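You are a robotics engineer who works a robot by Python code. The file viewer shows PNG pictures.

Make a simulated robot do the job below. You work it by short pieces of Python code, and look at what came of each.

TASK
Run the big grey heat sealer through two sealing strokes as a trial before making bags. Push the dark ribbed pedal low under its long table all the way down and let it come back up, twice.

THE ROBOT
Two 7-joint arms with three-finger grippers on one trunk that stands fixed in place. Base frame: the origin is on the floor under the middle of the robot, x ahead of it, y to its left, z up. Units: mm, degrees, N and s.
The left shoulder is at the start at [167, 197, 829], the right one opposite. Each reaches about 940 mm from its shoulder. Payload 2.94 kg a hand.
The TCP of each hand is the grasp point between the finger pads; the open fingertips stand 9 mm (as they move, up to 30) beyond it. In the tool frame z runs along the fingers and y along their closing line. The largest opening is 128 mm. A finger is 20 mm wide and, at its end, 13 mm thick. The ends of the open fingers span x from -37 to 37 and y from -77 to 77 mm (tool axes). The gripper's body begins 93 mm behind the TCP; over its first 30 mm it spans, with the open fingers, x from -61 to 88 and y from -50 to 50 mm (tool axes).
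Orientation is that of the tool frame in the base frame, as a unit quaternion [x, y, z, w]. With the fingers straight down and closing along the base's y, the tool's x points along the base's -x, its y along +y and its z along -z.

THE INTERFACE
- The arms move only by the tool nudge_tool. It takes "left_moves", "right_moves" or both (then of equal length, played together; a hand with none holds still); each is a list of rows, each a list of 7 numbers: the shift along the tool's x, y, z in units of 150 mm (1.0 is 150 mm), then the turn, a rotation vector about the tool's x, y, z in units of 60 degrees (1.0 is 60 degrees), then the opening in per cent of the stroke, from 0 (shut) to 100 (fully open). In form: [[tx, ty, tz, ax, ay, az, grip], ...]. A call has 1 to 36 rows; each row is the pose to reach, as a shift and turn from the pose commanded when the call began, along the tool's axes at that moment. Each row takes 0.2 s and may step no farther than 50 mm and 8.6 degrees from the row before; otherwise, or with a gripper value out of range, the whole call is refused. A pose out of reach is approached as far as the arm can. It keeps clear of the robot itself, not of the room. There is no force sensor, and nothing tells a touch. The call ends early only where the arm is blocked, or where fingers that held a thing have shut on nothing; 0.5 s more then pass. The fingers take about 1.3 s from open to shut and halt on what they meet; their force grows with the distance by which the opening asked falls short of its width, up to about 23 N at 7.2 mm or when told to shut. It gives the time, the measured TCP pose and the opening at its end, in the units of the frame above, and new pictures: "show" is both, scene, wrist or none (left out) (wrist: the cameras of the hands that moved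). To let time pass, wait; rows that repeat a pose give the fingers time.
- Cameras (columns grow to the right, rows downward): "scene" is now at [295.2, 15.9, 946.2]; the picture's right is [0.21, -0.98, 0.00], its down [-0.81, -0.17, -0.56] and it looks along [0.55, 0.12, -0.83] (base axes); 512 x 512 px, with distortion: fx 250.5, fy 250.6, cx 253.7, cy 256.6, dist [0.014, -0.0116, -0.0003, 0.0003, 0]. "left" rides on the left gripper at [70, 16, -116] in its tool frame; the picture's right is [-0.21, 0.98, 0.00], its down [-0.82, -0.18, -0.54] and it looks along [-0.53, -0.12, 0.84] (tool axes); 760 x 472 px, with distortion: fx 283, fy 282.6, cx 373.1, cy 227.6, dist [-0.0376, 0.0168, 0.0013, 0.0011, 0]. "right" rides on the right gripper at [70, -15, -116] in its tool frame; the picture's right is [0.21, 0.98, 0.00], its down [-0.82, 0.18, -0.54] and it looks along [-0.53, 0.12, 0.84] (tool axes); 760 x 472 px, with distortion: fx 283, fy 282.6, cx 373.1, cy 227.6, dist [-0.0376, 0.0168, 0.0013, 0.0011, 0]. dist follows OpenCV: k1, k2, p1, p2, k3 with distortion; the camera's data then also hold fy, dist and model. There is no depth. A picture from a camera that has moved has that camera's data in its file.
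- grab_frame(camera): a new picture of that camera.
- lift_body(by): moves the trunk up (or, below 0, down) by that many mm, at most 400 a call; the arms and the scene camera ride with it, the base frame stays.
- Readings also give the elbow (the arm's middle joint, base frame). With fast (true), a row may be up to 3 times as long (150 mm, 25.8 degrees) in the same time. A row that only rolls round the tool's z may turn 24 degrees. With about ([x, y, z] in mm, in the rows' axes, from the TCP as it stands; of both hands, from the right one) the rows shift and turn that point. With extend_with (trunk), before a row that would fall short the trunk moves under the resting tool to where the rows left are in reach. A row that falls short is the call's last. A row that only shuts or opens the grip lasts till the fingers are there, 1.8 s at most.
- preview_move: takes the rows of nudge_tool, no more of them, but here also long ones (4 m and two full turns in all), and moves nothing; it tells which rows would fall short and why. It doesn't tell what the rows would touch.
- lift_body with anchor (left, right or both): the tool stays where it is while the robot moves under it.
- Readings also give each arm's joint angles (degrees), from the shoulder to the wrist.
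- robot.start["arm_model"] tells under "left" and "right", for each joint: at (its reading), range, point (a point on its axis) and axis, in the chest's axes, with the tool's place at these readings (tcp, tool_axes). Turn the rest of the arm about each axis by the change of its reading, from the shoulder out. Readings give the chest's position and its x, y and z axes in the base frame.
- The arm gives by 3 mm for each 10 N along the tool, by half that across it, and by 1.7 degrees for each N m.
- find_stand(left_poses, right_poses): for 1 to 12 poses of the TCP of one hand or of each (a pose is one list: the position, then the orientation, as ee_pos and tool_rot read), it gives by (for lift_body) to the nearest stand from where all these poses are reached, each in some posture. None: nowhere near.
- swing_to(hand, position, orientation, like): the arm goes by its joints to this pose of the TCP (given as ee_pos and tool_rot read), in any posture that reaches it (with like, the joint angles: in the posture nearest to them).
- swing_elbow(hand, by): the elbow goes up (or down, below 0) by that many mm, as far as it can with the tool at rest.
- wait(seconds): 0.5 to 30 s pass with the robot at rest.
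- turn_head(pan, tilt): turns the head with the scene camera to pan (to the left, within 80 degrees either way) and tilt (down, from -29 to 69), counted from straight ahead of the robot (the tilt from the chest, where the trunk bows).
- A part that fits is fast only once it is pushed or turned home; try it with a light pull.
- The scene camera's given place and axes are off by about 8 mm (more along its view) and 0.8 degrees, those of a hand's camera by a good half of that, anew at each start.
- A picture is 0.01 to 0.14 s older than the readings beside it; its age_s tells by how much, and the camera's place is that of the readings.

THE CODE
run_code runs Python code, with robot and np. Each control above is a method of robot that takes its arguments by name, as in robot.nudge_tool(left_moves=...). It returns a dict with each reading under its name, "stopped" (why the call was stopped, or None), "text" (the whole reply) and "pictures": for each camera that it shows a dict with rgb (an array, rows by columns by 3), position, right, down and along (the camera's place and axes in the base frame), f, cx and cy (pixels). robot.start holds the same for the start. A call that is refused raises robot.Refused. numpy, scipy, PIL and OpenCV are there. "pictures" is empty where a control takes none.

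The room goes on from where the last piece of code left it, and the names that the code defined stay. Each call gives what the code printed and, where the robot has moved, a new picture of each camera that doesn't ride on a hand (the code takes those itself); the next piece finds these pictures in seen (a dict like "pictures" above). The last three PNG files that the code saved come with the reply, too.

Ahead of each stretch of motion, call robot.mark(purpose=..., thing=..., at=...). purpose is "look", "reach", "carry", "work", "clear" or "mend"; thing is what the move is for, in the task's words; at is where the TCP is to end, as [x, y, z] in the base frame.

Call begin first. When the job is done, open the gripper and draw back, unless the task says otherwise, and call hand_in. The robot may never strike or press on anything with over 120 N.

Request:
begin()

```text
The code runs in /workdir/runs/start0.
time: 0.0
left_ee_pos: [481.8, 284.5, 411.7]
left_tool_rot: [0.0, 1.0, 0.0, 0.0]
left_width: 128.1
left_joint angles: [38.2, 62.2, -4.8, 126.3, 54.5, -97.3, 43.2]
left_elbow: [220.8, 494.2, 624.2]
right_ee_pos: [586.3, -111.0, 516.7]
right_tool_rot: [-0.001, 1.0, 0.0, 0.0]
right_width: 128.1
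right_joint angles: [88.7, 59.5, -40.8, 117.4, -110.6, 104.0, -111.4]
right_elbow: [438.4, -405.3, 684.2]
trunk travel left (down, up): [-61.0, 486.0]
chest position: [141.2, 1.0, 850.2]
chest axes: [[0.6838, -0.0001, -0.7297], [0.0002, 1.0, 0.0], [0.7297, -0.0001, 0.6838]]
head pan, tilt: [12.0, 56.0]
at 0 s; pictures: scene
```

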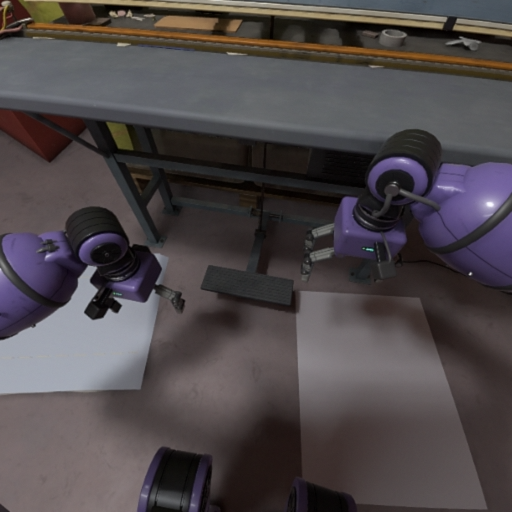

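```python
from PIL import Image
import json
print({k:v for k,v in robot.start.items() if k not in('pictures',)})
P={}
for c in ['scene','left','right']:
    r=robot.grab_frame(camera=c)
    p=r['pictures'][c]; P[c]=p
    print(c,{k:v for k,v in p.items() if k!='rgb'})
    im=Image.fromarray(p['rgb']); im=im.resize((im.width*2,im.height*2),Image.LANCZOS); im.save(c+'.png')
```

```text
{'stopped': None, 'text': 'time: 0.0\nleft_ee_pos: [481.8, 284.5, 411.7]\nleft_tool_rot: [0.0, 1.0, 0.0, 0.0]\nleft_width: 128.1\nleft_joint angles: [38.2, 62.2, -4.8, 126.3, 54.5, -97.3, 43.2]\nleft_elbow: [220.8, 494.2, 624.2]\nright_ee_pos: [586.3, -111.0, 516.7]\nright_tool_rot: [-0.001, 1.0, 0.0, 0.0]\nright_width: 128.1\nright_joint angles: [88.7, 59.5, -40.8, 117.4, -110.6, 104.0, -111.4]\nright_elbow: [438.4, -405.3, 684.2]\ntrunk travel left (down, up): [-61.0, 486.0]\nchest position: [141.2, 1.0, 850.2]\nchest axes: [[0.6838, -0.0001, -0.7297], [0.0002, 1.0, 0.0], [0.7297, -0.0001, 0.6838]]\nhead pan, tilt: [12.0, 56.0]', 'time': 0.0, 'left_ee_pos': [481.8, 284.5, 411.7], 'left_tool_rot': [0.0, 1.0, 0.0, 0.0], 'left_width': 128.1, 'left_joint angles': [38.2, 62.2, -4.8, 126.3, 54.5, -97.3, 43.2], 'left_elbow': [220.8, 494.2, 624.2], 'right_ee_pos': [586.3, -111.0, 516.7], 'right_tool_rot': [-0.001, 1.0, 0.0, 0.0], 'right_width': 128.1, 'right_joint angles': [88.7, 59.5, -40.8, 117.4, -110.6, 104.0, -111.4], 'right_elbow': [438.4, -405.3, 684.2], 'trunk travel left (down, up)': [-61.0, 486.0], 'chest position': [141.2, 1.0, 850.2], 'chest axes': [[0.6838, -0.0001, -0.7297], [0.0002, 1.0, 0.0], [0.7297, -0.0001, 0.6838]], 'head pan, tilt': [12.0, 56.0], 'arm_model': {'left': {'at': [38.17, 62.16, -4.85, 126.31, 54.48, -97.29, 43.16], 'range': [[-66.0, 170.0], [-23.0, 147.0], [-147.0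, 147.0], [2.0, 144.0], [-164.0, 164.0], [-115.0, 115.0], [-172.0, 172.0]], 'point': [[20.0, 125.6, 0.0], [33.3, 197.2, 4.4], [81.1, 288.9, -30.8], [218.1, 495.8, -96.5], [287.5, 439.8, -28.8], [379.4, 284.7, 111.6], [419.5, 284.7, 74.0]], 'axis': [[0.0, -0.9553, -0.2955], [0.7862, -0.1826, 0.5904], [-0.4372, -0.8396, 0.3225], [0.3688, -0.4944, -0.7872], [-0.4021, 0.6787, -0.6146], [-0.4678, -0.7293, -0.4993], [-0.7297, 0.0, 0.6838]], 'slides': [False, False, False, False, False, False, False], 'tcp': [553.1, 284.7, -51.2], 'tool_axes': [[-0.6838, 0.0002, -0.7297], [0.0001, 1.0, 0.0002], [0.7297, 0.0, -0.6838]]}, 'right': {'at': [88.7, 59.52, -40.77, 117.39, -110.62, 103.97, -111.35], 'range': [[-66.0, 170.0], [-23.0, 147.0], [-147.0, 147.0], [2.0, 144.0], [-164.0, 164.0], [-115.0, 115.0], [-172.0, 172.0]], 'point': [[20.0, -125.6, 0.0], [41.6, -192.4, 20.1], [122.3, -263.1, 40.1], [324.9, -407.0, 104.6], [359.0, -318.0, 163.3], [374.0, -111.5, 260.0], [414.1, -111.5, 222.4]], 'axis': [[0.0, -0.9553, 0.2955], [-0.0227, -0.2954, -0.9551], [0.7391, -0.6483, 0.1829], [-0.495, -0.3385, 0.8003], [0.0656, 0.9038, 0.4229], [-0.6367, 0.3642, -0.6797], [0.7298, -0.0002, -0.6837]], 'slides': [False, False, False, False, False, False, False], 'tcp': [547.7, -111.5, 97.2], 'tool_axes': [[-0.6837, 0.0001, -0.7298], [0.0002, 1.0, -0.0001], [0.7298, -0.0002, -0.6837]]}}}
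scene {'position': array([295.2,  15.9, 946.2]), 'right': array([ 0.2072, -0.9783,  0.    ]), 'down': array([-0.8109, -0.1718, -0.5594]), 'along': array([ 0.5473,  0.1159, -0.8289]), 'f': 250.5, 'cx': 253.7, 'cy': 256.6, 'fy': 250.6, 'dist': array([ 0.014 , -0.0116, -0.0003,  0.0003,  0.    ]), 'model': 'radial', 'age_s': 0.042}
left {'position': array([412.4, 301.2, 527.4]), 'right': array([0.2157, 0.9764, 0.    ]), 'down': array([ 0.8217, -0.1815,  0.5402]), 'along': array([ 0.5274, -0.1165, -0.8416]), 'f': 283.0, 'cx': 373.1, 'cy': 227.6, 'fy': 282.6, 'dist': array([-0.0376,  0.0168,  0.0013,  0.0011,  0.    ]), 'model': 'radial', 'age_s': 0.026}
right {'position': array([ 518. , -126.1,  632.9]), 'right': array([-2.140e-01,  9.769e-01, -7.000e-04]), 'down': array([0.8212, 0.1804, 0.5413]), 'along': array([ 0.5289,  0.1153, -0.8408]), 'f': 283.0, 'cx': 373.1, 'cy': 227.6, 'fy': 282.6, 'dist': array([-0.0376,  0.0168,  0.0013,  0.0011,  0.    ]), 'model': 'radial', 'age_s': 0.052}
at 0 s; pictures: scene.png, left.png, right.png
```

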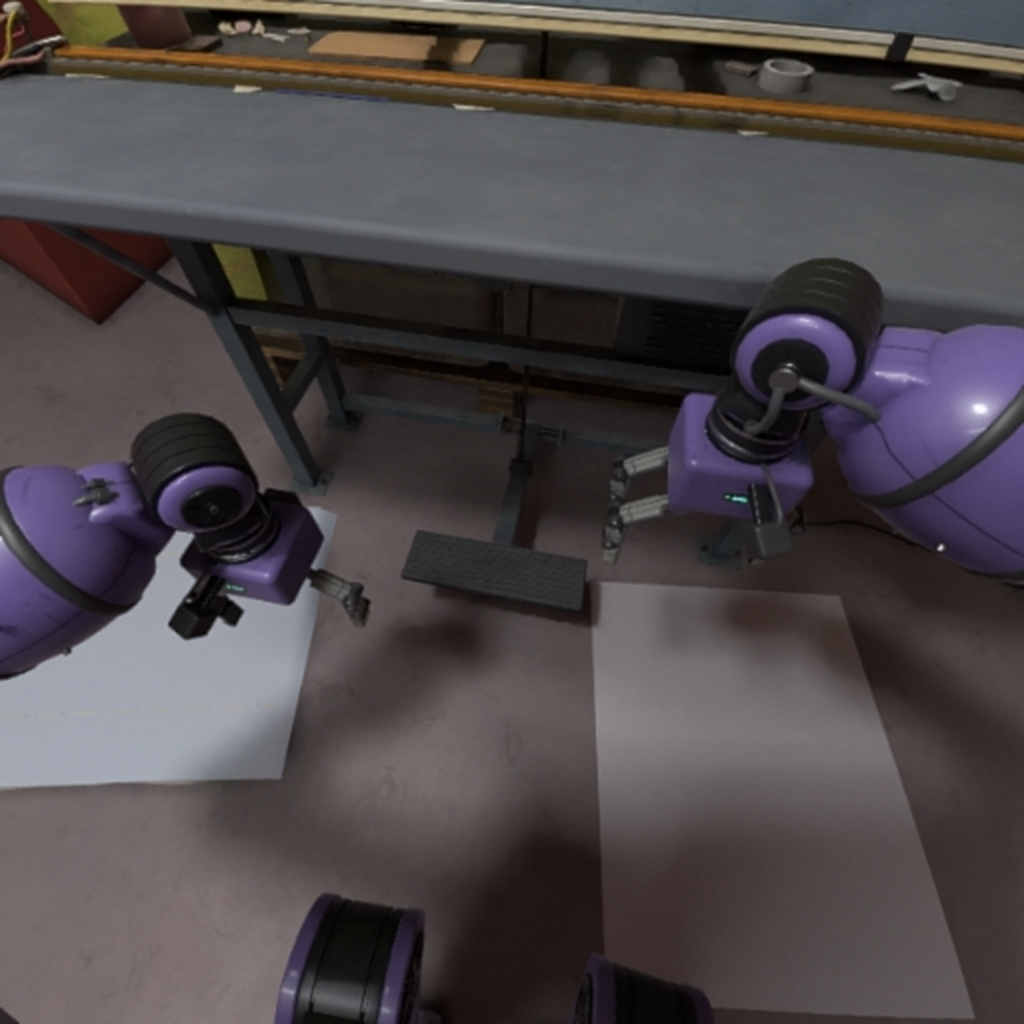

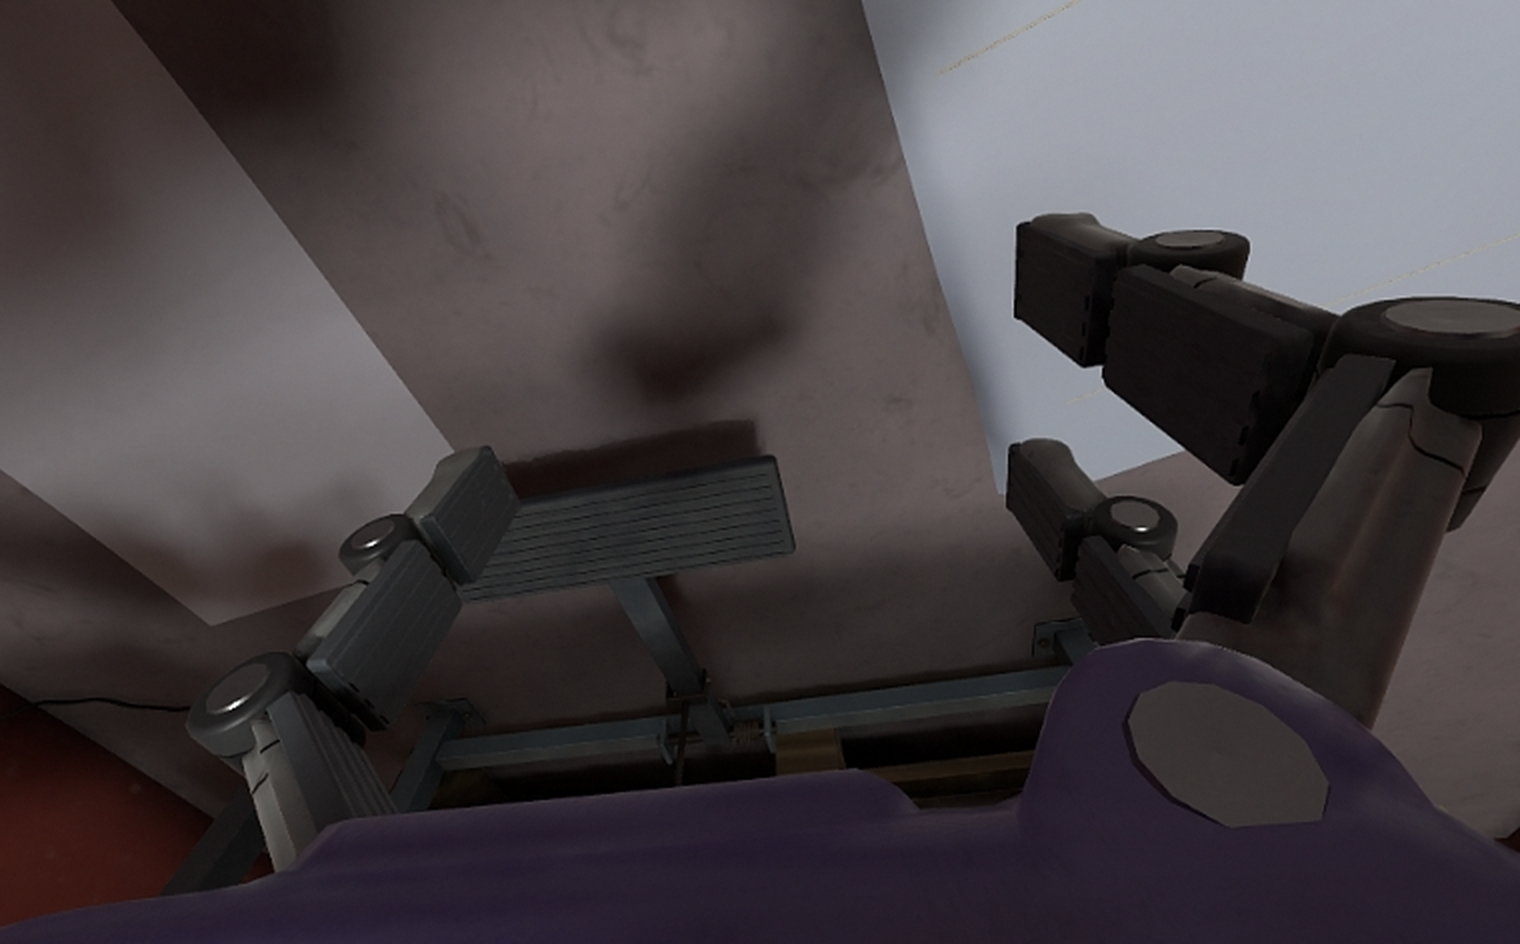

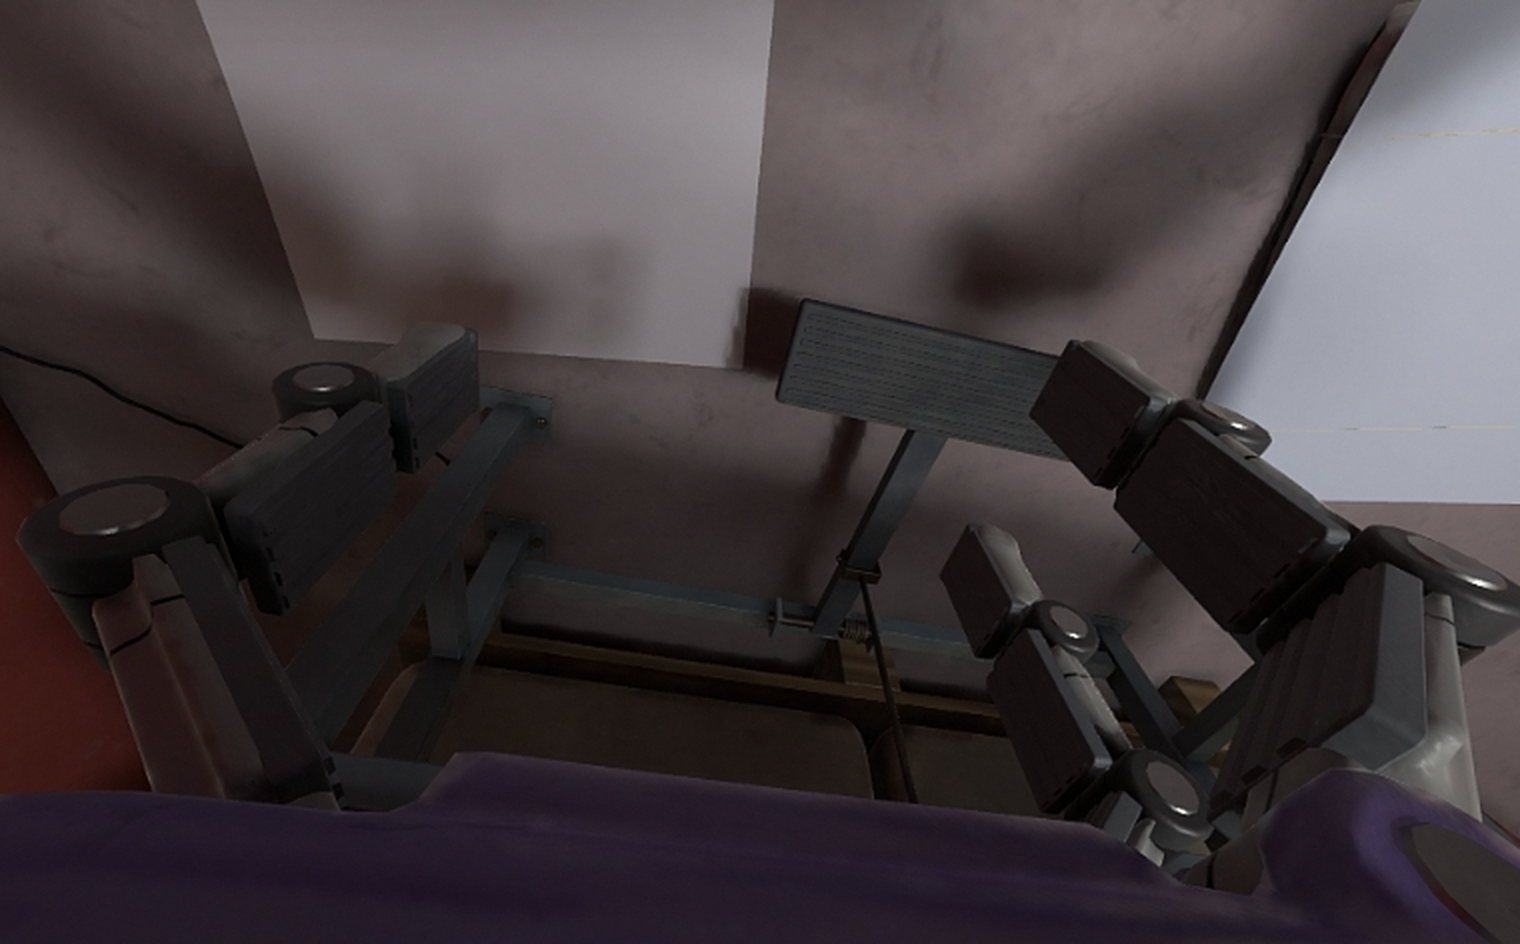

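```python
import cv2
from PIL import ImageDraw
def crop(p,box,s,name,gam=0.6,step=10):
    a=(255*(p['rgb']/255.)**gam).astype(np.uint8)
    im=Image.fromarray(a).crop(box); im=im.resize((im.width*s,im.height*s),Image.BICUBIC)
    d=ImageDraw.Draw(im)
    for x in range((box[0]//step+1)*step,box[2],step):
        X=(x-box[0]+.5)*s; d.line([X,0,X,8],fill='yellow'); d.text((X-8,10),str(x),fill='yellow')
    for y in range((box[1]//step+1)*step,box[3],step):
        Y=(y-box[1]+.5)*s; d.line([0,Y,8,Y],fill='yellow'); d.text((10,Y-5),str(y),fill='yellow')
    im.save(name)
crop(P['scene'],(190,190,310,320),8,'a.png')
crop(P['left'],(220,210,420,400),6,'b.png')
crop(P['right'],(370,135,560,335),6,'c.png')
```

```text
at 0 s; pictures: a.png, b.png, c.png
```

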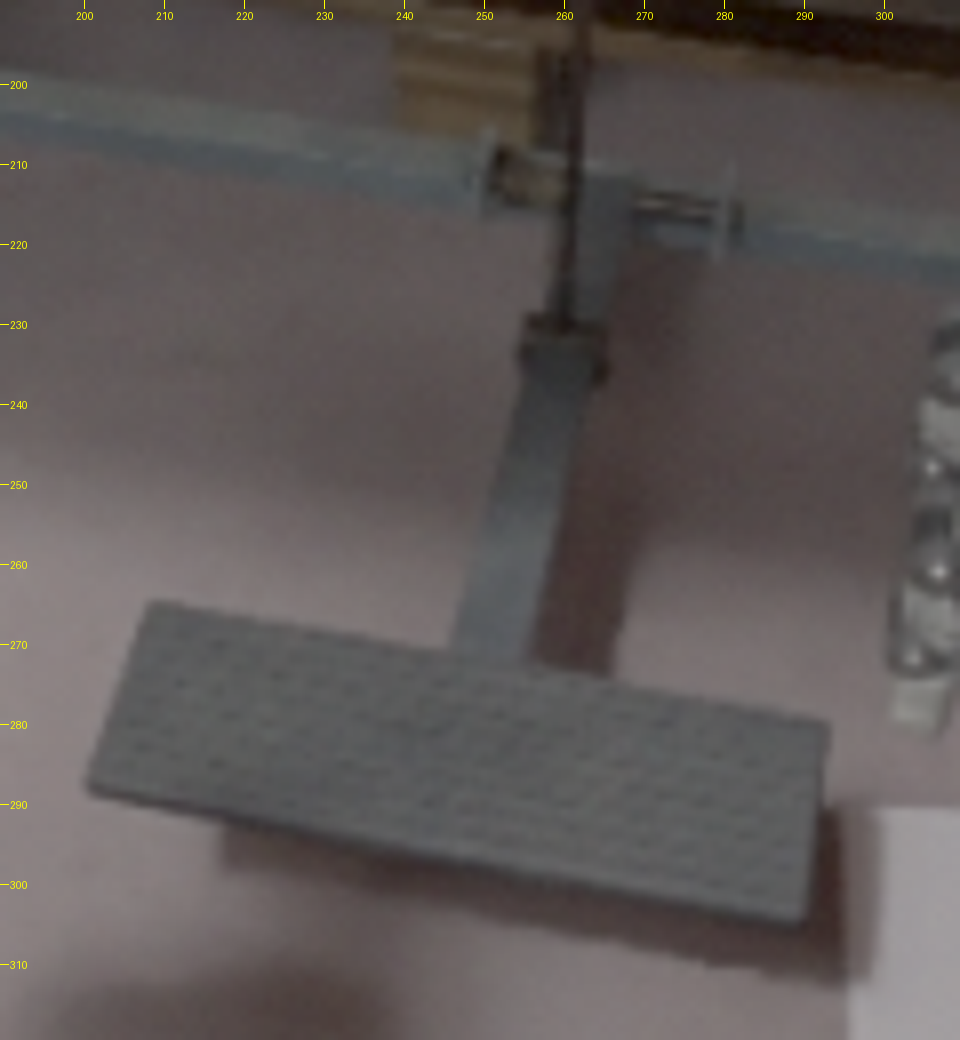

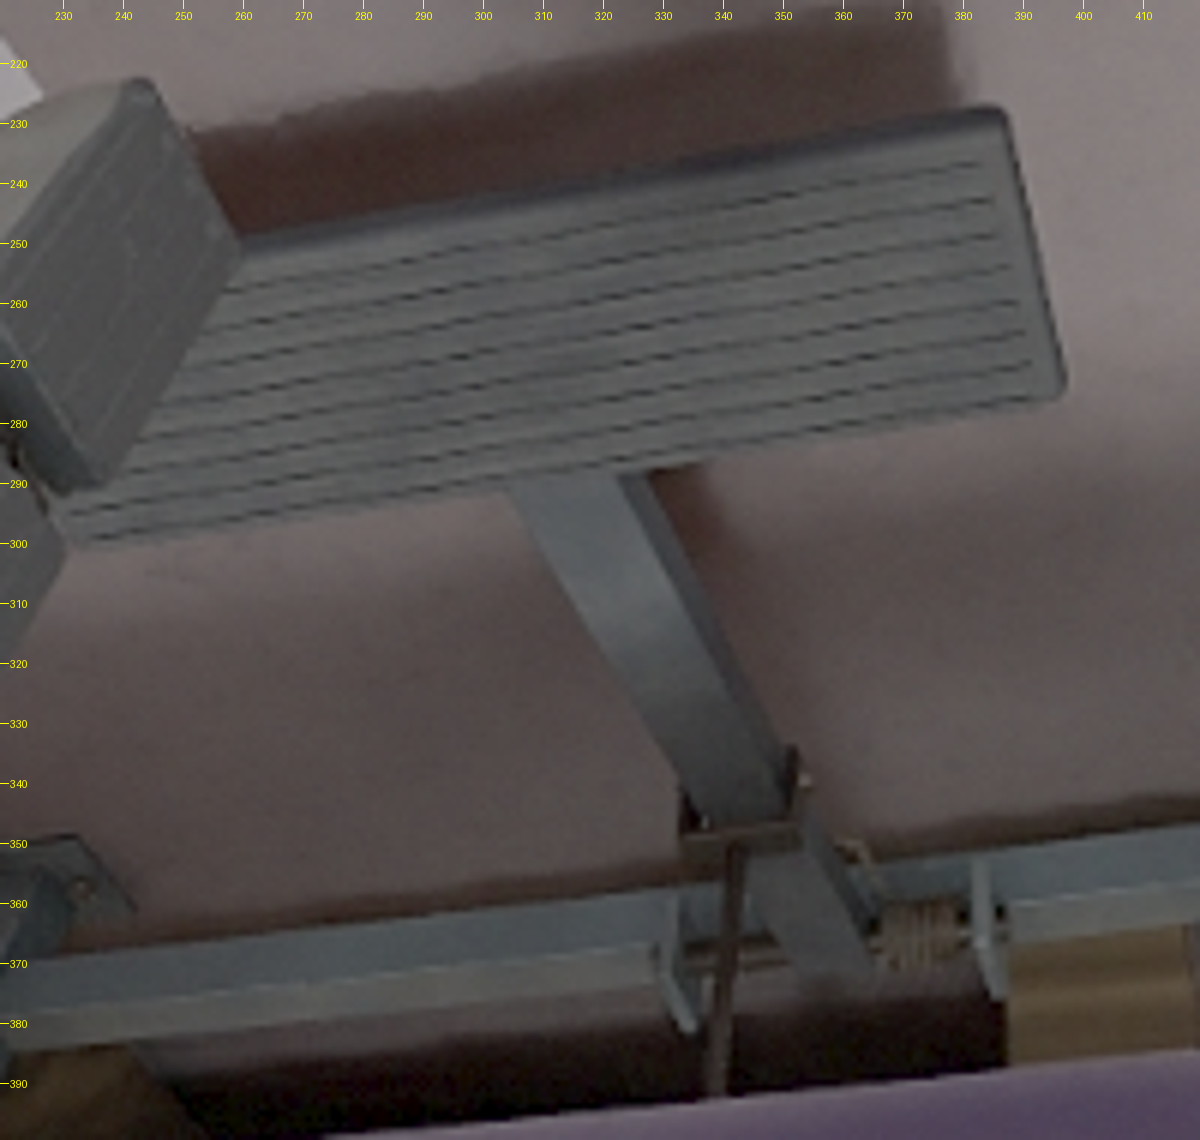

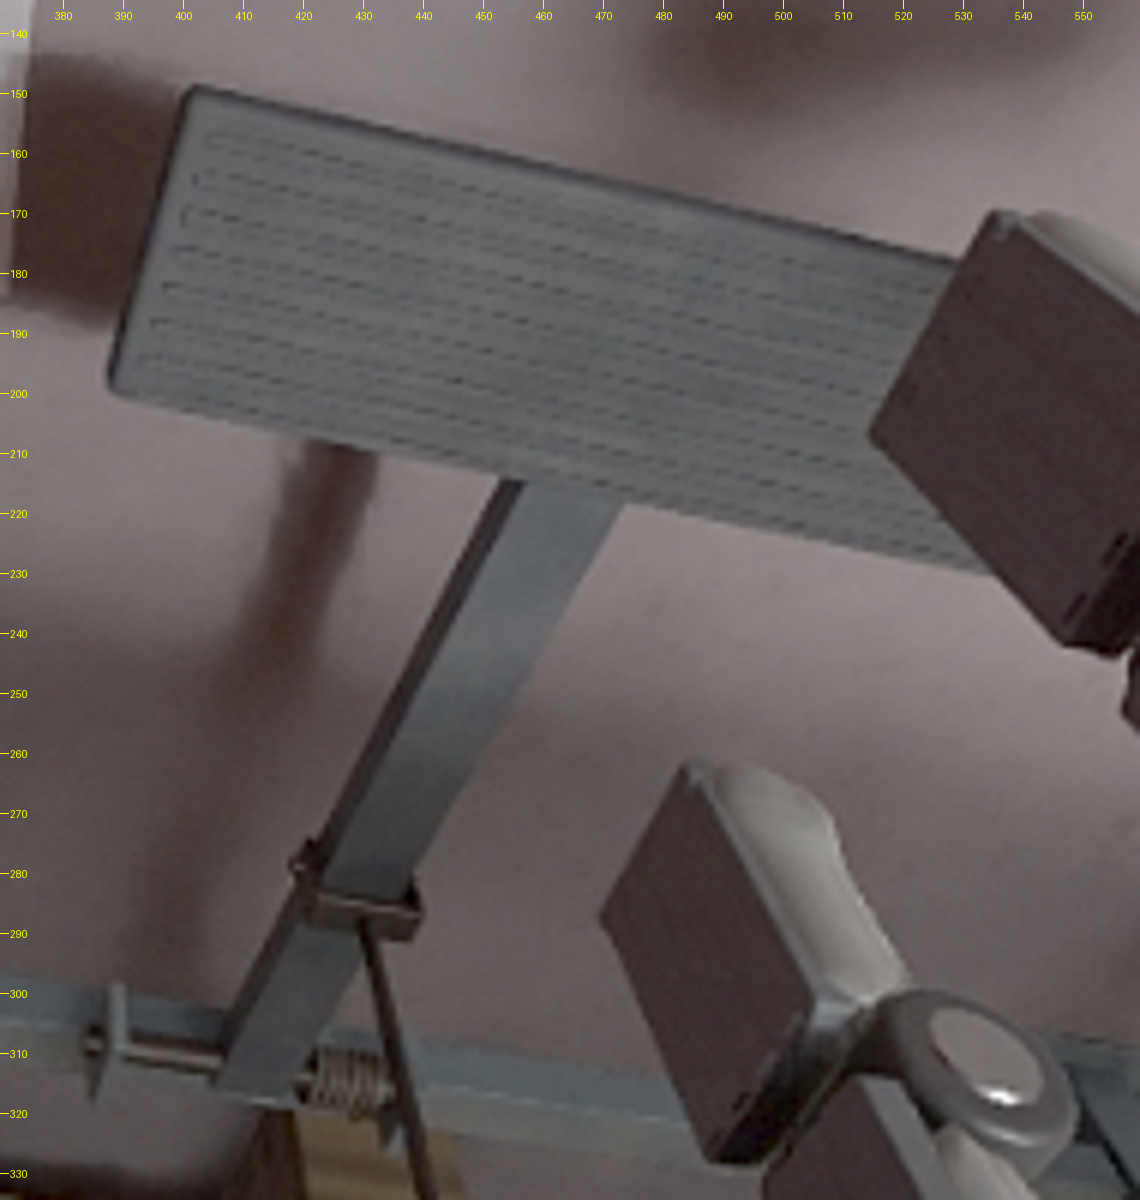

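```python
np.set_printoptions(precision=1,suppress=True)
def K(p): return np.array([[p['f'],0,p['cx']],[0,p.get('fy',p['f']),p['cy']],[0,0,1.]])
def ray(p,uv):
    x,y=cv2.undistortPoints(np.array([[uv]],float),K(p),np.array(p['dist'],float))[0,0]
    d=x*np.array(p['right'])+y*np.array(p['down'])+np.array(p['along'])
    return np.array(p['position'],float),d/np.linalg.norm(d)
def tri(*obs):
    A=np.zeros((3,3));b=np.zeros(3);rs=[ray(p,uv) for p,uv in obs]
    for o,d in rs:
        M=np.eye(3)-np.outer(d,d);A+=M;b+=M@o
    X=np.linalg.solve(A,b)
    return X,np.array([np.linalg.norm(np.cross(X-o,d)) for o,d in rs])
def onz(p,uv,z):
    o,d=ray(p,uv);return o+d*(z-o[2])/d[2]
def proj(p,X):
    X=np.atleast_2d(np.array(X,float))-p['position']
    C=np.stack([X@p['right'],X@p['down'],X@p['along']],1)
    return cv2.projectPoints(C,np.zeros(3),np.zeros(3),K(p),np.array(p['dist'],float))[0][:,0]
S,L,R=P['scene'],P['left'],P['right']
print('near left',tri((S,(200.2,287.5)),(L,(386.5,229.5))))
print('far left',tri((S,(208,264.5)),(L,(396.5,276))))
print('near right',tri((S,(290,303.7)),(R,(401.5,150))))
print('far right',tri((S,(293.3,279.8)),(R,(388.5,200))))
print('lever at pedal',tri((S,(250.5,271.7)),(L,(312.5,290)),(R,(465,216.5))))
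print('rod foot',tri((S,(260,230)),(L,(342,350.5)),(R,(430,288))))
print('pin right',tri((S,(281.5,216.5)),(L,(329,370)),(R,(384.5,308.5))))
print('pin left',tri((S,(248.5,211.5)),(L,(387,363.5))))
print('paper R corner',tri((S,(295,290.5)),(R,(371,183.5))))
print('paper R corner2',tri((S,(419.5,297.5)),(R,(157,168)),(L,(106,312.5))))
print('paper L corner',tri((S,(168,256)),(L,(499,247))))
for z in (650,700,750,800):
    print(z,[onz(S,uv,z) for uv in [(0,97),(128,111),(256,127),(360,140),(500,158)]])
for uv in [(156,242),(171,210),(358,277)]: print(onz(S,uv,0))
```

```text
near left (array([635.5, 272.4, 185.4]), array([1.3, 1.3]))
far left (array([725.3, 272.3, 189.2]), array([2.7, 2.7]))
near right (array([668. , -38.1, 118. ]), array([4.5, 4.5]))
far right (array([777.5, -36.5, 103.7]), array([0.7, 0.7]))
lever at pedal (array([752.8, 116. , 154.9]), array([8.6, 3.5, 5.8]))
rod foot (array([957.5, 116.1, 147.8]), array([13.4,  6.6,  8.2]))
pin right (array([1086.8,   40. ,  111.1]), array([15.4,  6.9, 10.7]))
pin left (array([1058.5,  197.8,  132.3]), array([6.3, 6.3]))
paper R corner (array([833. , -63.1, -88.1]), array([1.7, 1.7]))
paper R corner2 (array([ 855.8, -561.9,    7.2]), array([ 9.4, 10.1,  3.7]))
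paper L corner (array([779.6, 470.3, 100. ]), array([6.2, 6.2]))
650 [array([832.3, 783.2, 650. ]), array([830.2, 428.7, 650. ]), array([825.1, 123.1, 650. ]), array([820.5, -97.3, 650. ]), array([ 814.6, -361.4,  650. ])]
700 [array([741.6, 653.7, 700. ]), array([739.9, 359. , 700. ]), array([735.7, 105. , 700. ]), array([731.8, -78.2, 700. ]), array([ 726.9, -297.7,  700. ])]
750 [array([651. , 524.2, 750. ]), array([649.6, 289.3, 750. ]), array([646.2,  86.9, 750. ]), array([643.1, -59.1, 750. ]), array([ 639.3, -234. ,  750. ])]
800 [array([560.3, 394.6, 800. ]), array([559.2, 219.6, 800. ]), array([556.8,  68.8, 800. ]), array([554.5, -40. , 800. ]), array([ 551.6, -170.3,  800. ])]
[905.6 618.1   0. ]
[1116.7  629.6    0. ]
[ 909.3 -313.5    0. ]
at 0 s; pictures: none, as the robot has not moved
```

```python
def multi(items,name,gam=0.6):
    ims=[]
    for p,(u,v) in items:
        crop(p,(u-25,v-25,u+25,v+25),8,'t.png',gam); ims.append(Image.open('t.png').copy())
    W=Image.new('RGB',(400*min(3,len(ims)),400*((len(ims)+2)//3)))
    for i,im in enumerate(ims): W.paste(im,(400*(i%3),400*(i//3)))
    import os; os.remove('t.png'); W.save(name)
multi([(S,(295,290)),(R,(371,183)),(S,(168,256)),(S,(420,297)),(R,(157,168)),(L,(106,312)),(L,(499,247)),(S,(171,210)),(L,(528,320))],'a.png')
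multi([(S,(358,277)),(R,(262,207)),(L,(228,355)),(R,(260,266)),(R,(555,315)),(S,(156,242)),(R,(572,272)),(S,(257,370)),(L,(230,112))],'b.png')
```

```text
at 0 s; pictures: a.png, b.png
```

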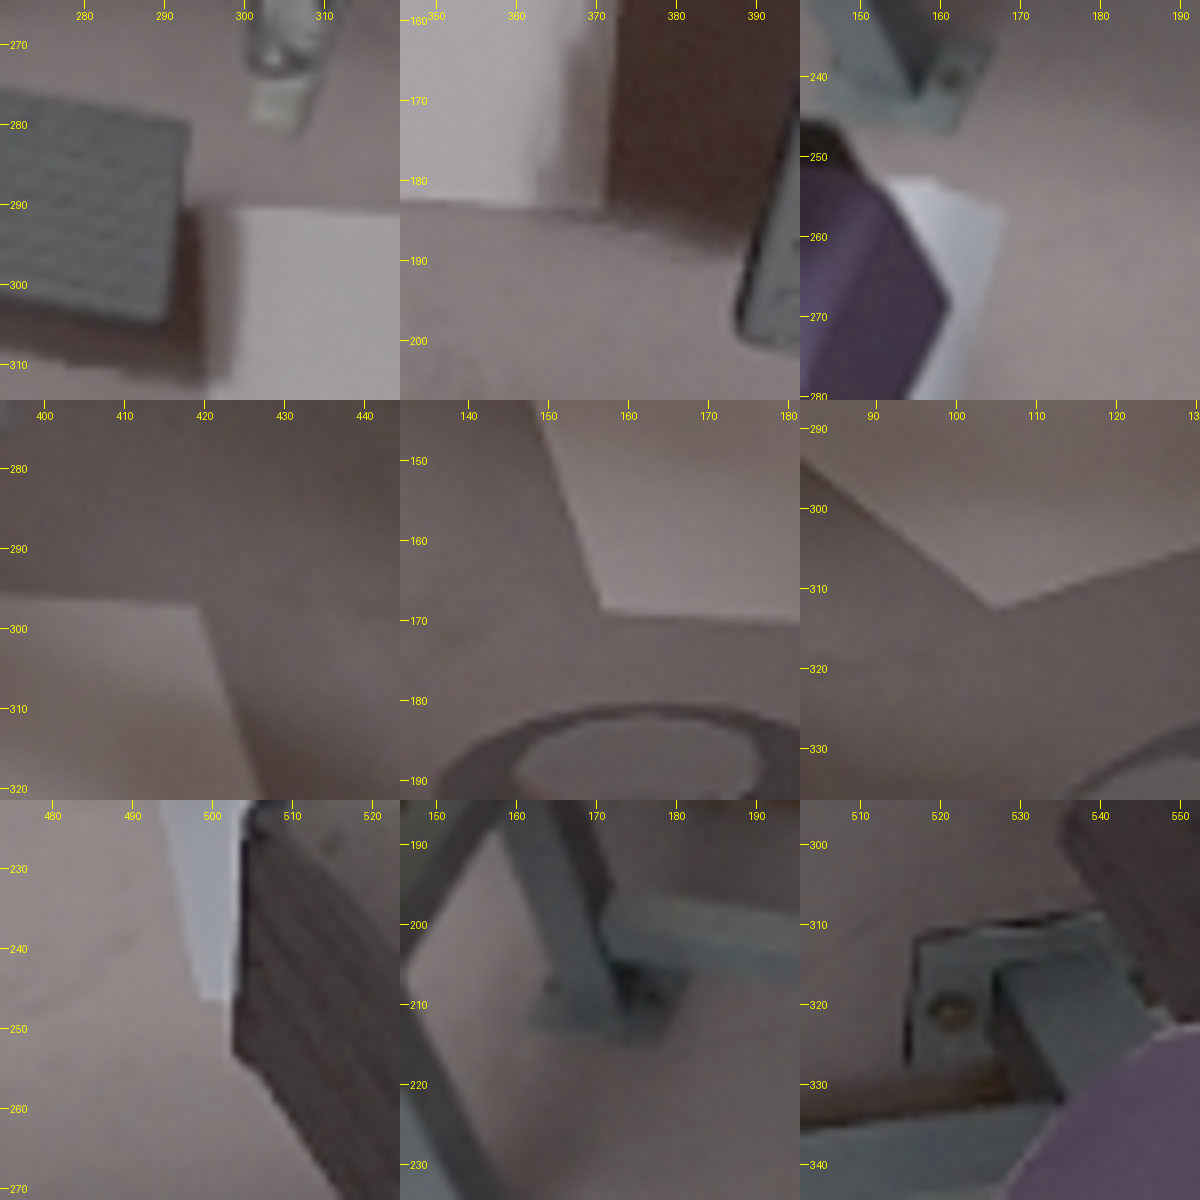

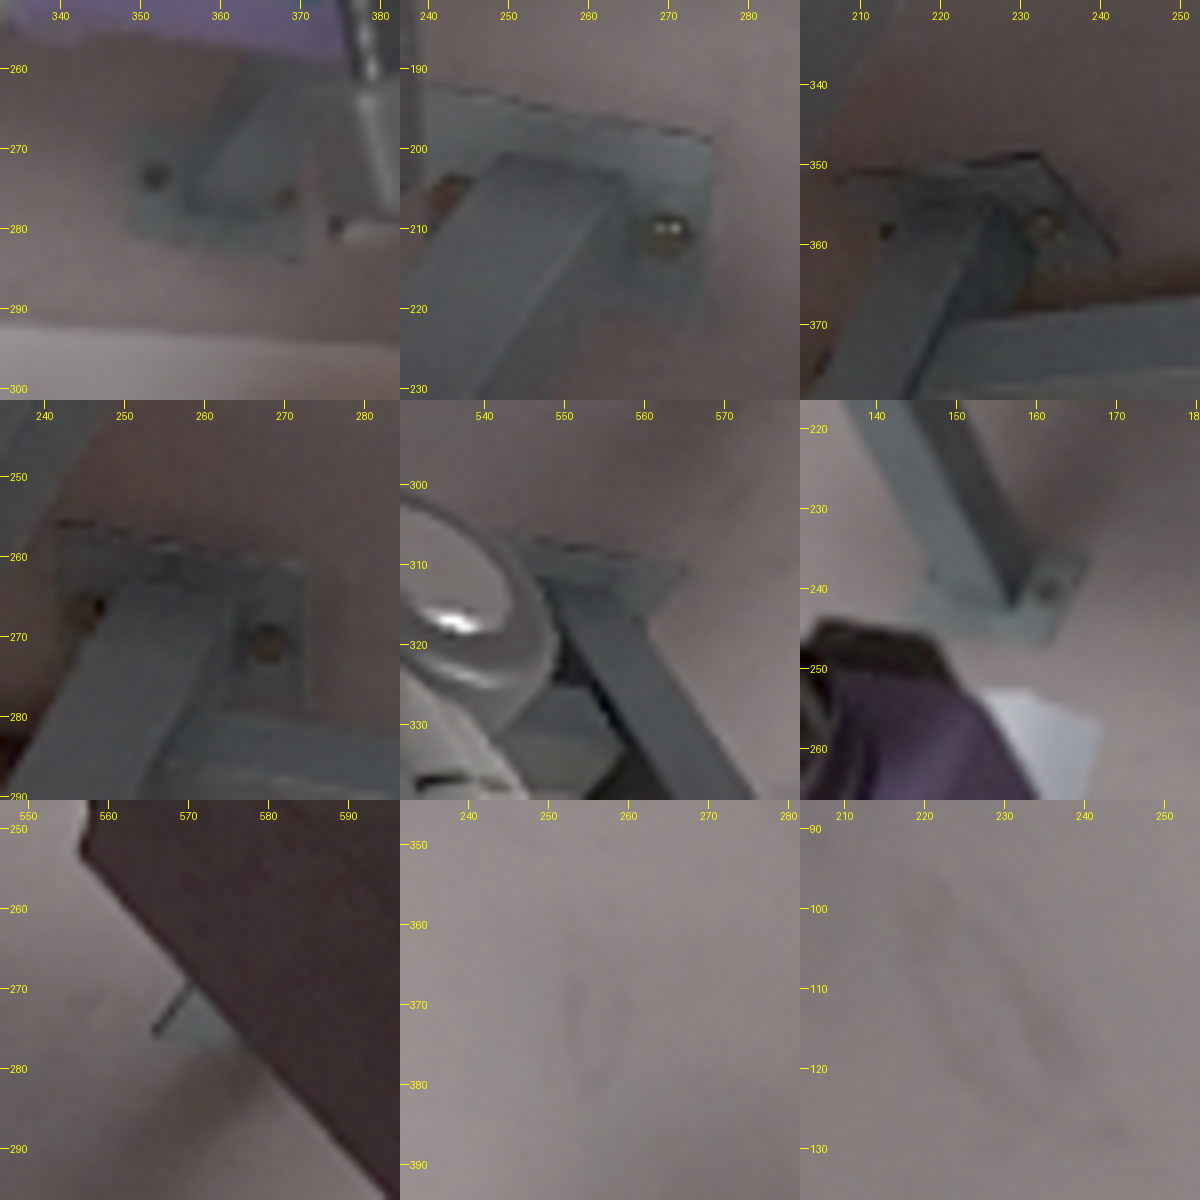

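```python
from scipy.optimize import least_squares
from scipy.spatial.transform import Rotation as Rot
def corr(p,c):
    # c: 3 shift (cam axes) + 3 rotvec deg (cam axes)
    A=np.stack([p['right'],p['down'],p['along']],1)
    B=A@Rot.from_rotvec(np.radians(c[3:])).as_matrix()
    q=dict(p);q['position']=p['position']+A@c[:3];q['right'],q['down'],q['along']=B.T
    return q
views={'S':('scene',S),'L':('left',L),'R':('right',R)}
pts={
'nl':({'S':(200.2,287.5),'L':(386.5,229.5)},None),
'fl':({'S':(208,264.5),'L':(396.5,276)},None),
'nr':({'S':(290,303.7),'R':(401.5,150)},None),
'fr':({'S':(293.3,279.8),'R':(388.5,200)},None),
'lev':({'S':(250.5,271.7),'L':(312.5,290),'R':(465,216.5)},'x'),
'rod':({'S':(260,230),'L':(342,350.5),'R':(430,288)},None),
'pinR':({'S':(281.5,216.5),'L':(329,370),'R':(384.5,308.5)},None),
'pinL':({'S':(248.5,211.5),'L':(387,363.5)},None),
'p1':({'S':(295,290.3),'R':(371,183.5)},1),
'p2':({'S':(419.3,297.3),'R':(156.6,168.5),'L':(105.3,312.7)},1),
'b1':({'S':(352,273.5),'R':(270,211)},10),
'b2':({'L':(233,358),'R':(268,271)},10),
'b3':({'L':(521.5,321),'S':(176.5,208.5)},10),
'c1':({'L':(232,349),'R':(273,261)},5),
'c2':({'S':(167,235.5),'R':(566,276)},5),
'c3':({'S':(161,213),'R':(566,310.5)},5),
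}
del pts['lev']
cams=['scene','left','right']
def ba(pts,views,extra=None):
    names=list(pts)
    X0=[tri(*[(views[k][1],uv) for k,uv in pts[n][0].items()])[0] for n in names]
    def f(x):
        C={c:x[6*i:6*i+6] for i,c in enumerate(cams)};X=dict(zip(names,x[18:].reshape(-1,3)))
        V={k:corr(p,C[c]) for k,(c,p) in views.items()}
        r=[]
        for n in names:
            for k,uv in pts[n][0].items(): r+=list((proj(V[k],X[n])[0]-uv)/0.7)
            if pts[n][1] is not None: r.append((X[n][2]-pts[n][1])/2.5)
        r+=list(C['scene']/[6,6,9,.6,.6,.6])+list(C['left']/[3,3,5,.4,.4,.4])+list(C['right']/[3,3,5,.4,.4,.4])
        r+=[(X['nl'][2]-X['nr'][2]),(X['fl'][2]-X['fr'][2]),(X['pinL'][2]-X['pinR'][2])/2]
        return np.array(r)
    s=least_squares(f,np.r_[np.zeros(18),np.ravel(X0)],loss='soft_l1',x_scale='jac')
    return {c:s.x[6*i:6*i+6] for i,c in enumerate(cams)},dict(zip(names,s.x[18:].reshape(-1,3))),s
C,X,s=ba(pts,views)
np.set_printoptions(precision=2)
print(C);print(s.fun)
np.set_printoptions(precision=1)
for k,v in X.items():print(k,v)
```

```text
{'scene': array([0.47, 0.75, 0.2 , 0.03, 1.01, 0.34]), 'left': array([ 0.01,  0.07, -3.97, -0.01, -0.  , -0.19]), 'right': array([-0.12,  0.08,  3.61,  0.09, -0.08, -0.07])}
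[-0.24  0.12 -0.07  0.12 -0.26 -0.32 -0.16 -0.08 -0.14  0.94 -0.08  0.34
 -0.3  -0.42 -0.15 -0.23  0.79  0.62  0.17 -0.04  0.19  0.3   1.01 -0.03
  0.26  0.27  0.27 -0.37 -0.15 -0.32 -0.13 -0.15 -0.2  -0.37 -0.11 -0.21
  0.02 -0.17 -0.19  0.08 -0.11 -0.23  0.2  -0.28  0.12 -0.09  0.07 -0.05
 -0.01  0.12 -0.3  -0.15  0.14  0.19  0.35  0.03  0.74  0.31  0.04 -0.18
 -0.1   0.11  0.18 -0.09 -0.12  0.31 -0.08  0.18  0.03 -0.2  -0.27 -0.13
 -0.22  0.09  0.08  0.12  0.02  0.04  1.68  0.57  0.    0.02 -0.79 -0.02
 -0.01 -0.48 -0.04  0.03  0.72  0.22 -0.21 -0.17 -0.05 -0.02  0.02]
nl [655.4 269.3 153. ]
fl [749.8 268.7 160.1]
nr [655.1 -47.9 153. ]
fr [748.7 -47.8 160.1]
rod [962.6 108.3 143.9]
pinR [1095.4   31.   105.5]
pinL [1095.9  188.   105.5]
p1 [792.1 -73.2   1. ]
p2 [ 862.1 -579.2    0.3]
b1 [ 916.1 -307.    10. ]
b2 [1121.5 -308.9   10.5]
b3 [1129.6  570.5   10.1]
c1 [1085.3 -296.5    4.8]
c2 [955.4 556.4   5.1]
c3 [1089.7  643.1    5.2]
at 0 s; pictures: none, as the robot has not moved
```

```python
def Rtool(tilt,yaw=0,roll=0):
    return Rot.from_euler('z',yaw,degrees=True)*Rot.from_euler('y',-tilt,degrees=True)*Rot.from_quat([0,1,0,0])*Rot.from_euler('z',roll,degrees=True)
def row(p0,R0,p,Rr,g):
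    return list(R0.inv().apply(np.array(p)-p0)/150)+list(np.degrees((R0.inv()*Rr).as_rotvec())/60)+[g]
p0=np.array(robot.start['left_ee_pos']);R0=Rot.from_quat(robot.start['left_tool_rot'])
for tilt in (10,20,30):
    Rt=Rtool(tilt);z=Rt.apply([0,0,1]);print(tilt,z)
    poses=[np.array([690,115,h])-28*z for h in (200,155,100,70,40)]
    print(robot.find_stand(left_poses=[list(p)+list(Rt.as_quat()) for p in poses])['text'])
    print(robot.preview_move(left_moves=[row(p0,R0,p,Rt,0) for p in poses])['text'])
Sc=corr(S,C['scene'])
for z in (650,700,750):
    print(z,[onz(Sc,uv,z) for uv in [(256,127),(256,57),(256,43),(256,140)]])
```

```text
10 [ 0.2  0.  -1. ]
by: None
left hand would fall short: row 1, 2, 3, 4, 5 (row 1: the arm would meet the robot's body; short by 79.0 mm and 2.0 degrees; the last pose is in reach with the trunk moved by -50.0 mm; with extend_with the robot looks for a place from which the rows are in reach)
20 [ 0.3  0.  -0.9]
by: None
left hand would fall short: row 1, 2, 3, 4, 5 (row 1: the arm would meet the robot's body; short by 22.0 mm and 1.0 degrees; another posture of the arm reaches the last pose; with extend_with the robot looks for a place from which the rows are in reach)
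30 [ 0.5  0.  -0.9]
by: None
left hand would fall short: row 3, 4, 5 (row 3: the arm would meet the robot's body; short by 9.0 mm and 0.0 degrees; the last pose is in reach with the trunk moved by -50.0 mm; with extend_with the robot looks for a place from which the rows are in reach)
650 [array([826.7, 111.4, 650. ]), array([1214. ,  185.5,  650. ]), array([1332.8,  208.3,  650. ]), array([778. , 102.1, 650. ])]
700 [array([736.7,  95.1, 700. ]), array([1058.5,  156.7,  700. ]), array([1157.3,  175.6,  700. ]), array([696.3,  87.4, 700. ])]
750 [array([646.7,  78.9, 750. ]), array([903.1, 127.9, 750. ]), array([981.7, 143. , 750. ]), array([614.5,  72.7, 750. ])]
at 0 s; pictures: scene
```

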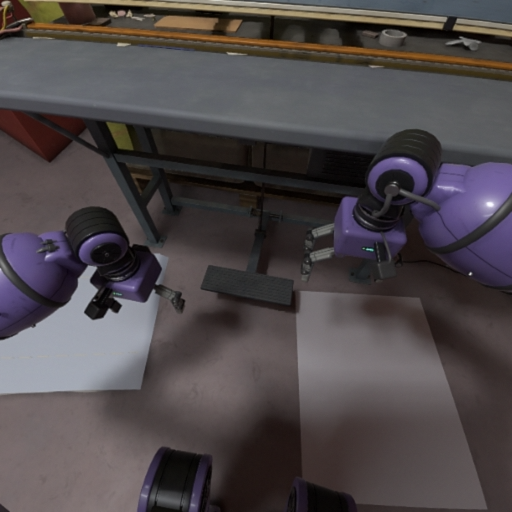

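```python
for y in (115,170):
  for tilt in (20,30,40):
    for yaw in (0,-20):
        Rt=Rtool(tilt,yaw);z=Rt.apply([0,0,1])
        poses=[np.array([685,y,h])-28*z for h in (200,155,120,100,80,60,40)]
        st=[robot.find_stand(left_poses=[list(p)+list(Rt.as_quat())])['text'] for p in (poses[1],poses[3],poses[5])]
        print(y,tilt,yaw,st)
        print('   ',robot.preview_move(left_moves=[row(p0,R0,p,Rt,0) for p in poses])['text'])
```

```text
115 20 0 ['by: 0.0', 'by: 0.0', 'by: None']
    left hand would fall short: row 1, 3, 4, 5, 6, 7 (row 1: the arm would meet the robot's body; short by 12.0 mm and 1.0 degrees; another posture of the arm reaches the last pose; with extend_with the robot looks for a place from which the rows are in reach)
115 20 -20 ['by: 0.0', 'by: 0.0', 'by: None']
    left hand would fall short: row 1, 3, 4, 5, 6, 7 (row 1: the arm would meet the robot's body; short by 12.0 mm and 1.0 degrees; another posture of the arm reaches the last pose; with extend_with the robot looks for a place from which the rows are in reach)
115 30 0 ['by: 0.0', 'by: 0.0', 'by: None']
    left hand would fall short: row 5, 6, 7 (row 5: the arm would meet the robot's body; short by 17.0 mm and 0.0 degrees; the last pose is in reach with the trunk moved by -50.0 mm; with extend_with the robot looks for a place from which the rows are in reach)
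115 30 -20 ['by: 0.0', 'by: 0.0', 'by: None']
    left hand would fall short: row 6, 7 (row 6: the arm would meet the robot's body; short by 20.0 mm and 0.0 degrees; the last pose is in reach with the trunk moved by -50.0 mm; with extend_with the robot looks for a place from which the rows are in reach)
115 40 0 ['by: 0.0', 'by: 0.0', 'by: None']
    left hand would fall short: row 7 (row 7: the arm would meet the robot's body; short by 19.0 mm and 0.0 degrees; the last pose is in reach with the trunk moved by -50.0 mm; with extend_with the robot looks for a place from which the rows are in reach)
115 40 -20 ['by: 0.0', 'by: 0.0', 'by: None']
    left hand would fall short: row 6, 7 (row 6: the arm would meet the robot's body; short by 6.0 mm and 0.0 degrees; the last pose is in reach with the trunk moved by -50.0 mm; with extend_with the robot looks for a place from which the rows are in reach)
170 20 0 ['by: 0.0', 'by: None', 'by: None']
    left hand would fall short: row 3, 4, 5, 6, 7 (row 3: the arm would meet the robot's body; short by 10.0 mm and 0.0 degrees; another posture of the arm reaches the last pose; with extend_with the robot looks for a place from which the rows are in reach)
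170 20 -20 ['by: 0.0', 'by: 0.0', 'by: None']
    left hand would fall short: row 3, 4, 5, 6, 7 (row 3: the arm would meet the robot's body; short by 12.0 mm and 0.0 degrees; another posture of the arm reaches the last pose; with extend_with the robot looks for a place from which the rows are in reach)
170 30 0 ['by: 0.0', 'by: 0.0', 'by: 0.0']
    left hand would fall short: row 7 (row 7: the arm would meet the robot's body; short by 20.0 mm and 0.0 degrees; another posture of the arm reaches the last pose; with extend_with the robot looks for a place from which the rows are in reach)
170 30 -20 ['by: 0.0', 'by: 0.0', 'by: 0.0']
    left hand would fall short: row 6, 7 (row 6: the arm would meet the robot's body; short by 10.0 mm and 0.0 degrees; the last pose is in reach with the trunk moved by -50.0 mm; with extend_with the robot looks for a place from which the rows are in reach)
170 40 0 ['by: 0.0', 'by: 0.0', 'by: 0.0']
    every row is in reach
170 40 -20 ['by: 0.0', 'by: 0.0', 'by: None']
    every row is in reach
at 0 s; pictures: scene
```

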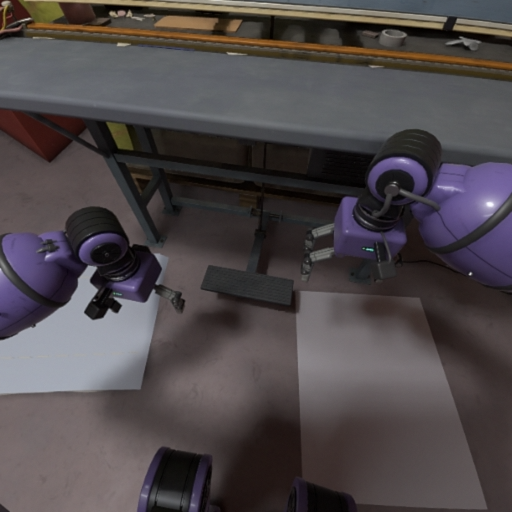

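```python
tipT=np.array([35,0,27.])
for y in (115,135,150):
  for tilt in (30,35):
        Rt=Rtool(tilt,0)
        poses=[np.array([690,y,h])-Rt.apply(tipT) for h in (190,155,120,100,80,60,45,30)]
        print(y,tilt,poses[0],robot.preview_move(left_moves=[row(p0,R0,p,Rt,0) for p in poses])['text'])
```

```text
115 30 [706.8 115.  230.9] left hand would fall short: row 3, 4, 5, 6, 7, 8 (row 3: the arm would meet the robot's body; short by 35.0 mm and 0.0 degrees; another posture of the arm reaches the last pose; with extend_with the robot looks for a place from which the rows are in reach)
115 35 [703.2 115.  232.2] left hand would fall short: row 4, 5, 6, 7, 8 (row 4: the arm would meet the robot's body; short by 10.0 mm and 0.0 degrees; the last pose is in reach with the trunk moved by -50.0 mm; with extend_with the robot looks for a place from which the rows are in reach)
135 30 [706.8 135.  230.9] left hand would fall short: row 3, 4, 5, 6, 7, 8 (row 3: the arm would meet the robot's body; short by 12.0 mm and 0.0 degrees; another posture of the arm reaches the last pose; with extend_with the robot looks for a place from which the rows are in reach)
135 35 [703.2 135.  232.2] left hand would fall short: row 5, 6, 7, 8 (row 5: the arm would meet the robot's body; short by 20.0 mm and 0.0 degrees; the last pose is in reach with the trunk moved by -50.0 mm; with extend_with the robot looks for a place from which the rows are in reach)
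150 30 [706.8 150.  230.9] left hand would fall short: row 3, 4, 5, 6, 7, 8 (row 3: the arm would meet the robot's body; short by 12.0 mm and 0.0 degrees; another posture of the arm reaches the last pose; with extend_with the robot looks for a place from which the rows are in reach)
150 35 [703.2 150.  232.2] left hand would fall short: row 5, 6, 7, 8 (row 5: the arm would meet the robot's body; short by 20.0 mm and 0.0 degrees; another posture of the arm reaches the last pose; with extend_with the robot looks for a place from which the rows are in reach)
at 0 s; pictures: scene
```

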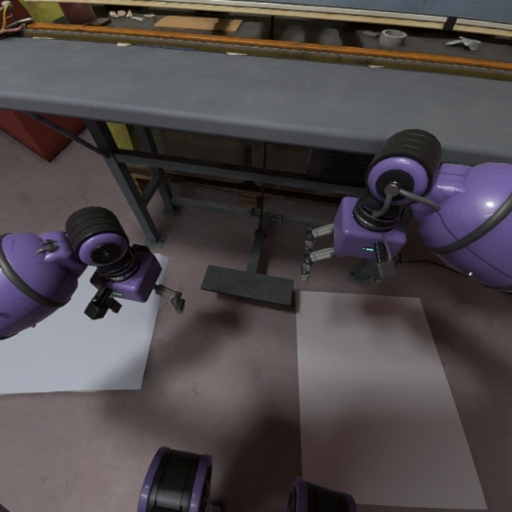

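```python
AM=robot.start['arm_model']
def fk(side,q,cp,ca):
    m=AM[side];A=np.array(ca).T
    Rr=np.eye(3);t=np.zeros(3);ptsj=[]
    for i in range(7):
        pt=np.array(m['point'][i]);ax=np.array(m['axis'][i]);ax=ax/np.linalg.norm(ax)
        ptsj.append(A@(Rr@pt+t)+cp)
        Q=Rot.from_rotvec(ax*np.radians(q[i]-m['at'][i])).as_matrix()
        t=t+Rr@(pt-Q@pt);Rr=Rr@Q
    return A@(Rr@np.array(m['tcp'])+t)+cp,A@Rr@np.array(m['tool_axes']).T,np.array(ptsj)
cp=np.array(robot.start['chest position']);ca=robot.start['chest axes']
q0=np.array(robot.start['left_joint angles'])
print(fk('left',q0,cp,ca))
def ik(side,p,Rt,q0,cp,ca):
    rg=np.array(AM[side]['range'])
    def f(q):
        a,b,_=fk(side,q,cp,ca)
        return np.r_[a-p,300*(Rot.from_matrix(b)*Rt.inv()).as_rotvec(),0.02*(q-q0)]
    s=least_squares(f,q0,bounds=(rg[:,0],rg[:,1]));return s.x,np.linalg.norm(s.fun[:6])
for y,tilt in ((115,30),(135,35),(150,40)):
    q=q0;Rt=Rtool(tilt)
    for h in (190,155,120,100,80,60,40):
        p=np.array([690,y,h])-Rt.apply(tipT);q,e=ik('left',p,Rt,q,cp,ca);J=fk('left',q,cp,ca)[2]
        print(y,tilt,h,q,round(e,1),J[3],J[5],round(np.linalg.norm(J[5]-[167,197,829])))
```

```text
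(array([482.6, 286. , 412. ]), array([[-1., -0.,  0.],
       [-0.,  1.,  0.],
       [-0.,  0., -1.]]), array([[154.9, 126.6, 835.6],
       [167.2, 198.2, 828.9],
       [174.3, 289.9, 770. ],
       [220.2, 496.9, 625.3],
       [317.1, 440.9, 621. ],
       [482.4, 285.9, 650.1],
       [482.4, 285.9, 595.1]]))
115 30 190 [ 62.5  30.7 -29.8  80.7   8.3 -59.3  44.9] 0.0 [318.4 304.5 510.6] [587.8 115.  437.1] 581
115 30 155 [ 63.1  28.6 -30.6  73.5   6.8 -53.5  45.2] 0.0 [319.6 291.  506.9] [587.8 115.  402.1] 605
115 30 120 [ 64.3  26.2 -31.4  65.1   5.4 -47.3  45.7] 0.0 [324.  274.5 504.4] [587.8 115.  367.1] 630
115 30 100 [ 65.3  24.7 -31.7  59.6   4.6 -43.4  46. ] 0.0 [328.2 263.2 503.8] [587.8 115.  347.1] 645
115 30 80 [ 66.7  22.9 -32.   53.3   3.7 -39.2  46.4] 0.0 [334.1 249.9 504. ] [587.8 115.  327.1] 660
115 30 60 [ 68.5  20.8 -32.3  45.9   2.8 -34.4  46.9] 0.0 [342.3 233.9 505.7] [587.8 115.  307.1] 675
115 30 40 [ 71.2  18.3 -32.5  36.5   1.7 -28.6  47.6] 0.0 [354.3 213.  510.2] [587.8 115.  287.1] 691
135 35 190 [ 58.3  31.7 -27.9  83.4   3.4 -54.5  46.3] 0.0 [294.4 318.2 505.9] [566.6 135.  427.2] 570
135 35 155 [ 59.   29.5 -28.7  76.1   1.5 -48.8  47.1] 0.0 [296.1 304.5 501.7] [566.6 135.  392.2] 595
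135 35 120 [ 60.3  27.1 -29.2  67.8  -0.6 -42.7  48.1] 0.0 [300.9 287.8 498.4] [566.6 135.  357.2] 621
135 35 100 [ 61.3  25.5 -29.4  62.4  -2.  -39.   48.8] 0.0 [305.4 276.6 497.1] [566.6 135.  337.2] 637
135 35 80 [ 62.6  23.8 -29.5  56.3  -3.5 -34.9  49.8] 0.0 [311.4 263.6 496.6] [566.6 135.  317.2] 652
135 35 60 [ 64.4  21.7 -29.4  49.2  -5.5 -30.4  51.1] 0.0 [319.5 248.3 497.2] [566.6 135.  297.2] 668
135 35 40 [ 66.8  19.3 -29.   40.5  -8.3 -25.1  53. ] 0.0 [331.1 229.1 499.8] [566.6 135.  277.2] 684
150 40 190 [ 54.4  31.6 -25.8  85.   -2.4 -49.4  47.9] 0.0 [270.8 325.1 500.8] [546.4 150.  415.6] 563
150 40 155 [ 55.2  29.3 -26.3  77.6  -4.9 -43.8  49.2] 0.0 [273.1 310.6 496.1] [546.4 150.  380.6] 589
150 40 120 [ 56.6  26.7 -26.5  69.2  -7.8 -37.7  50.8] 0.0 [278.3 293.2 492.2] [546.4 150.  345.6] 616
150 40 100 [ 57.6  25.1 -26.3  63.8  -9.9 -34.   52.1] 0.0 [283.  281.5 490.5] [546.4 150.  325.6] 632
150 40 80 [ 59.   23.2 -25.9  57.7 -12.4 -30.   53.6] 0.0 [289.3 268.1 489.4] [546.4 150.  305.6] 648
150 40 60 [ 60.7  21.  -24.9  50.6 -15.9 -25.6  55.6] 0.0 [297.6 252.2 489.3] [546.4 150.  285.6] 664
150 40 40 [ 63.1  18.3 -23.   42.1 -21.3 -20.4  58.8] 0.0 [309.2 232.6 490.9] [546.4 150.  265.6] 681
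at 0 s; pictures: none, as the robot has not moved
```

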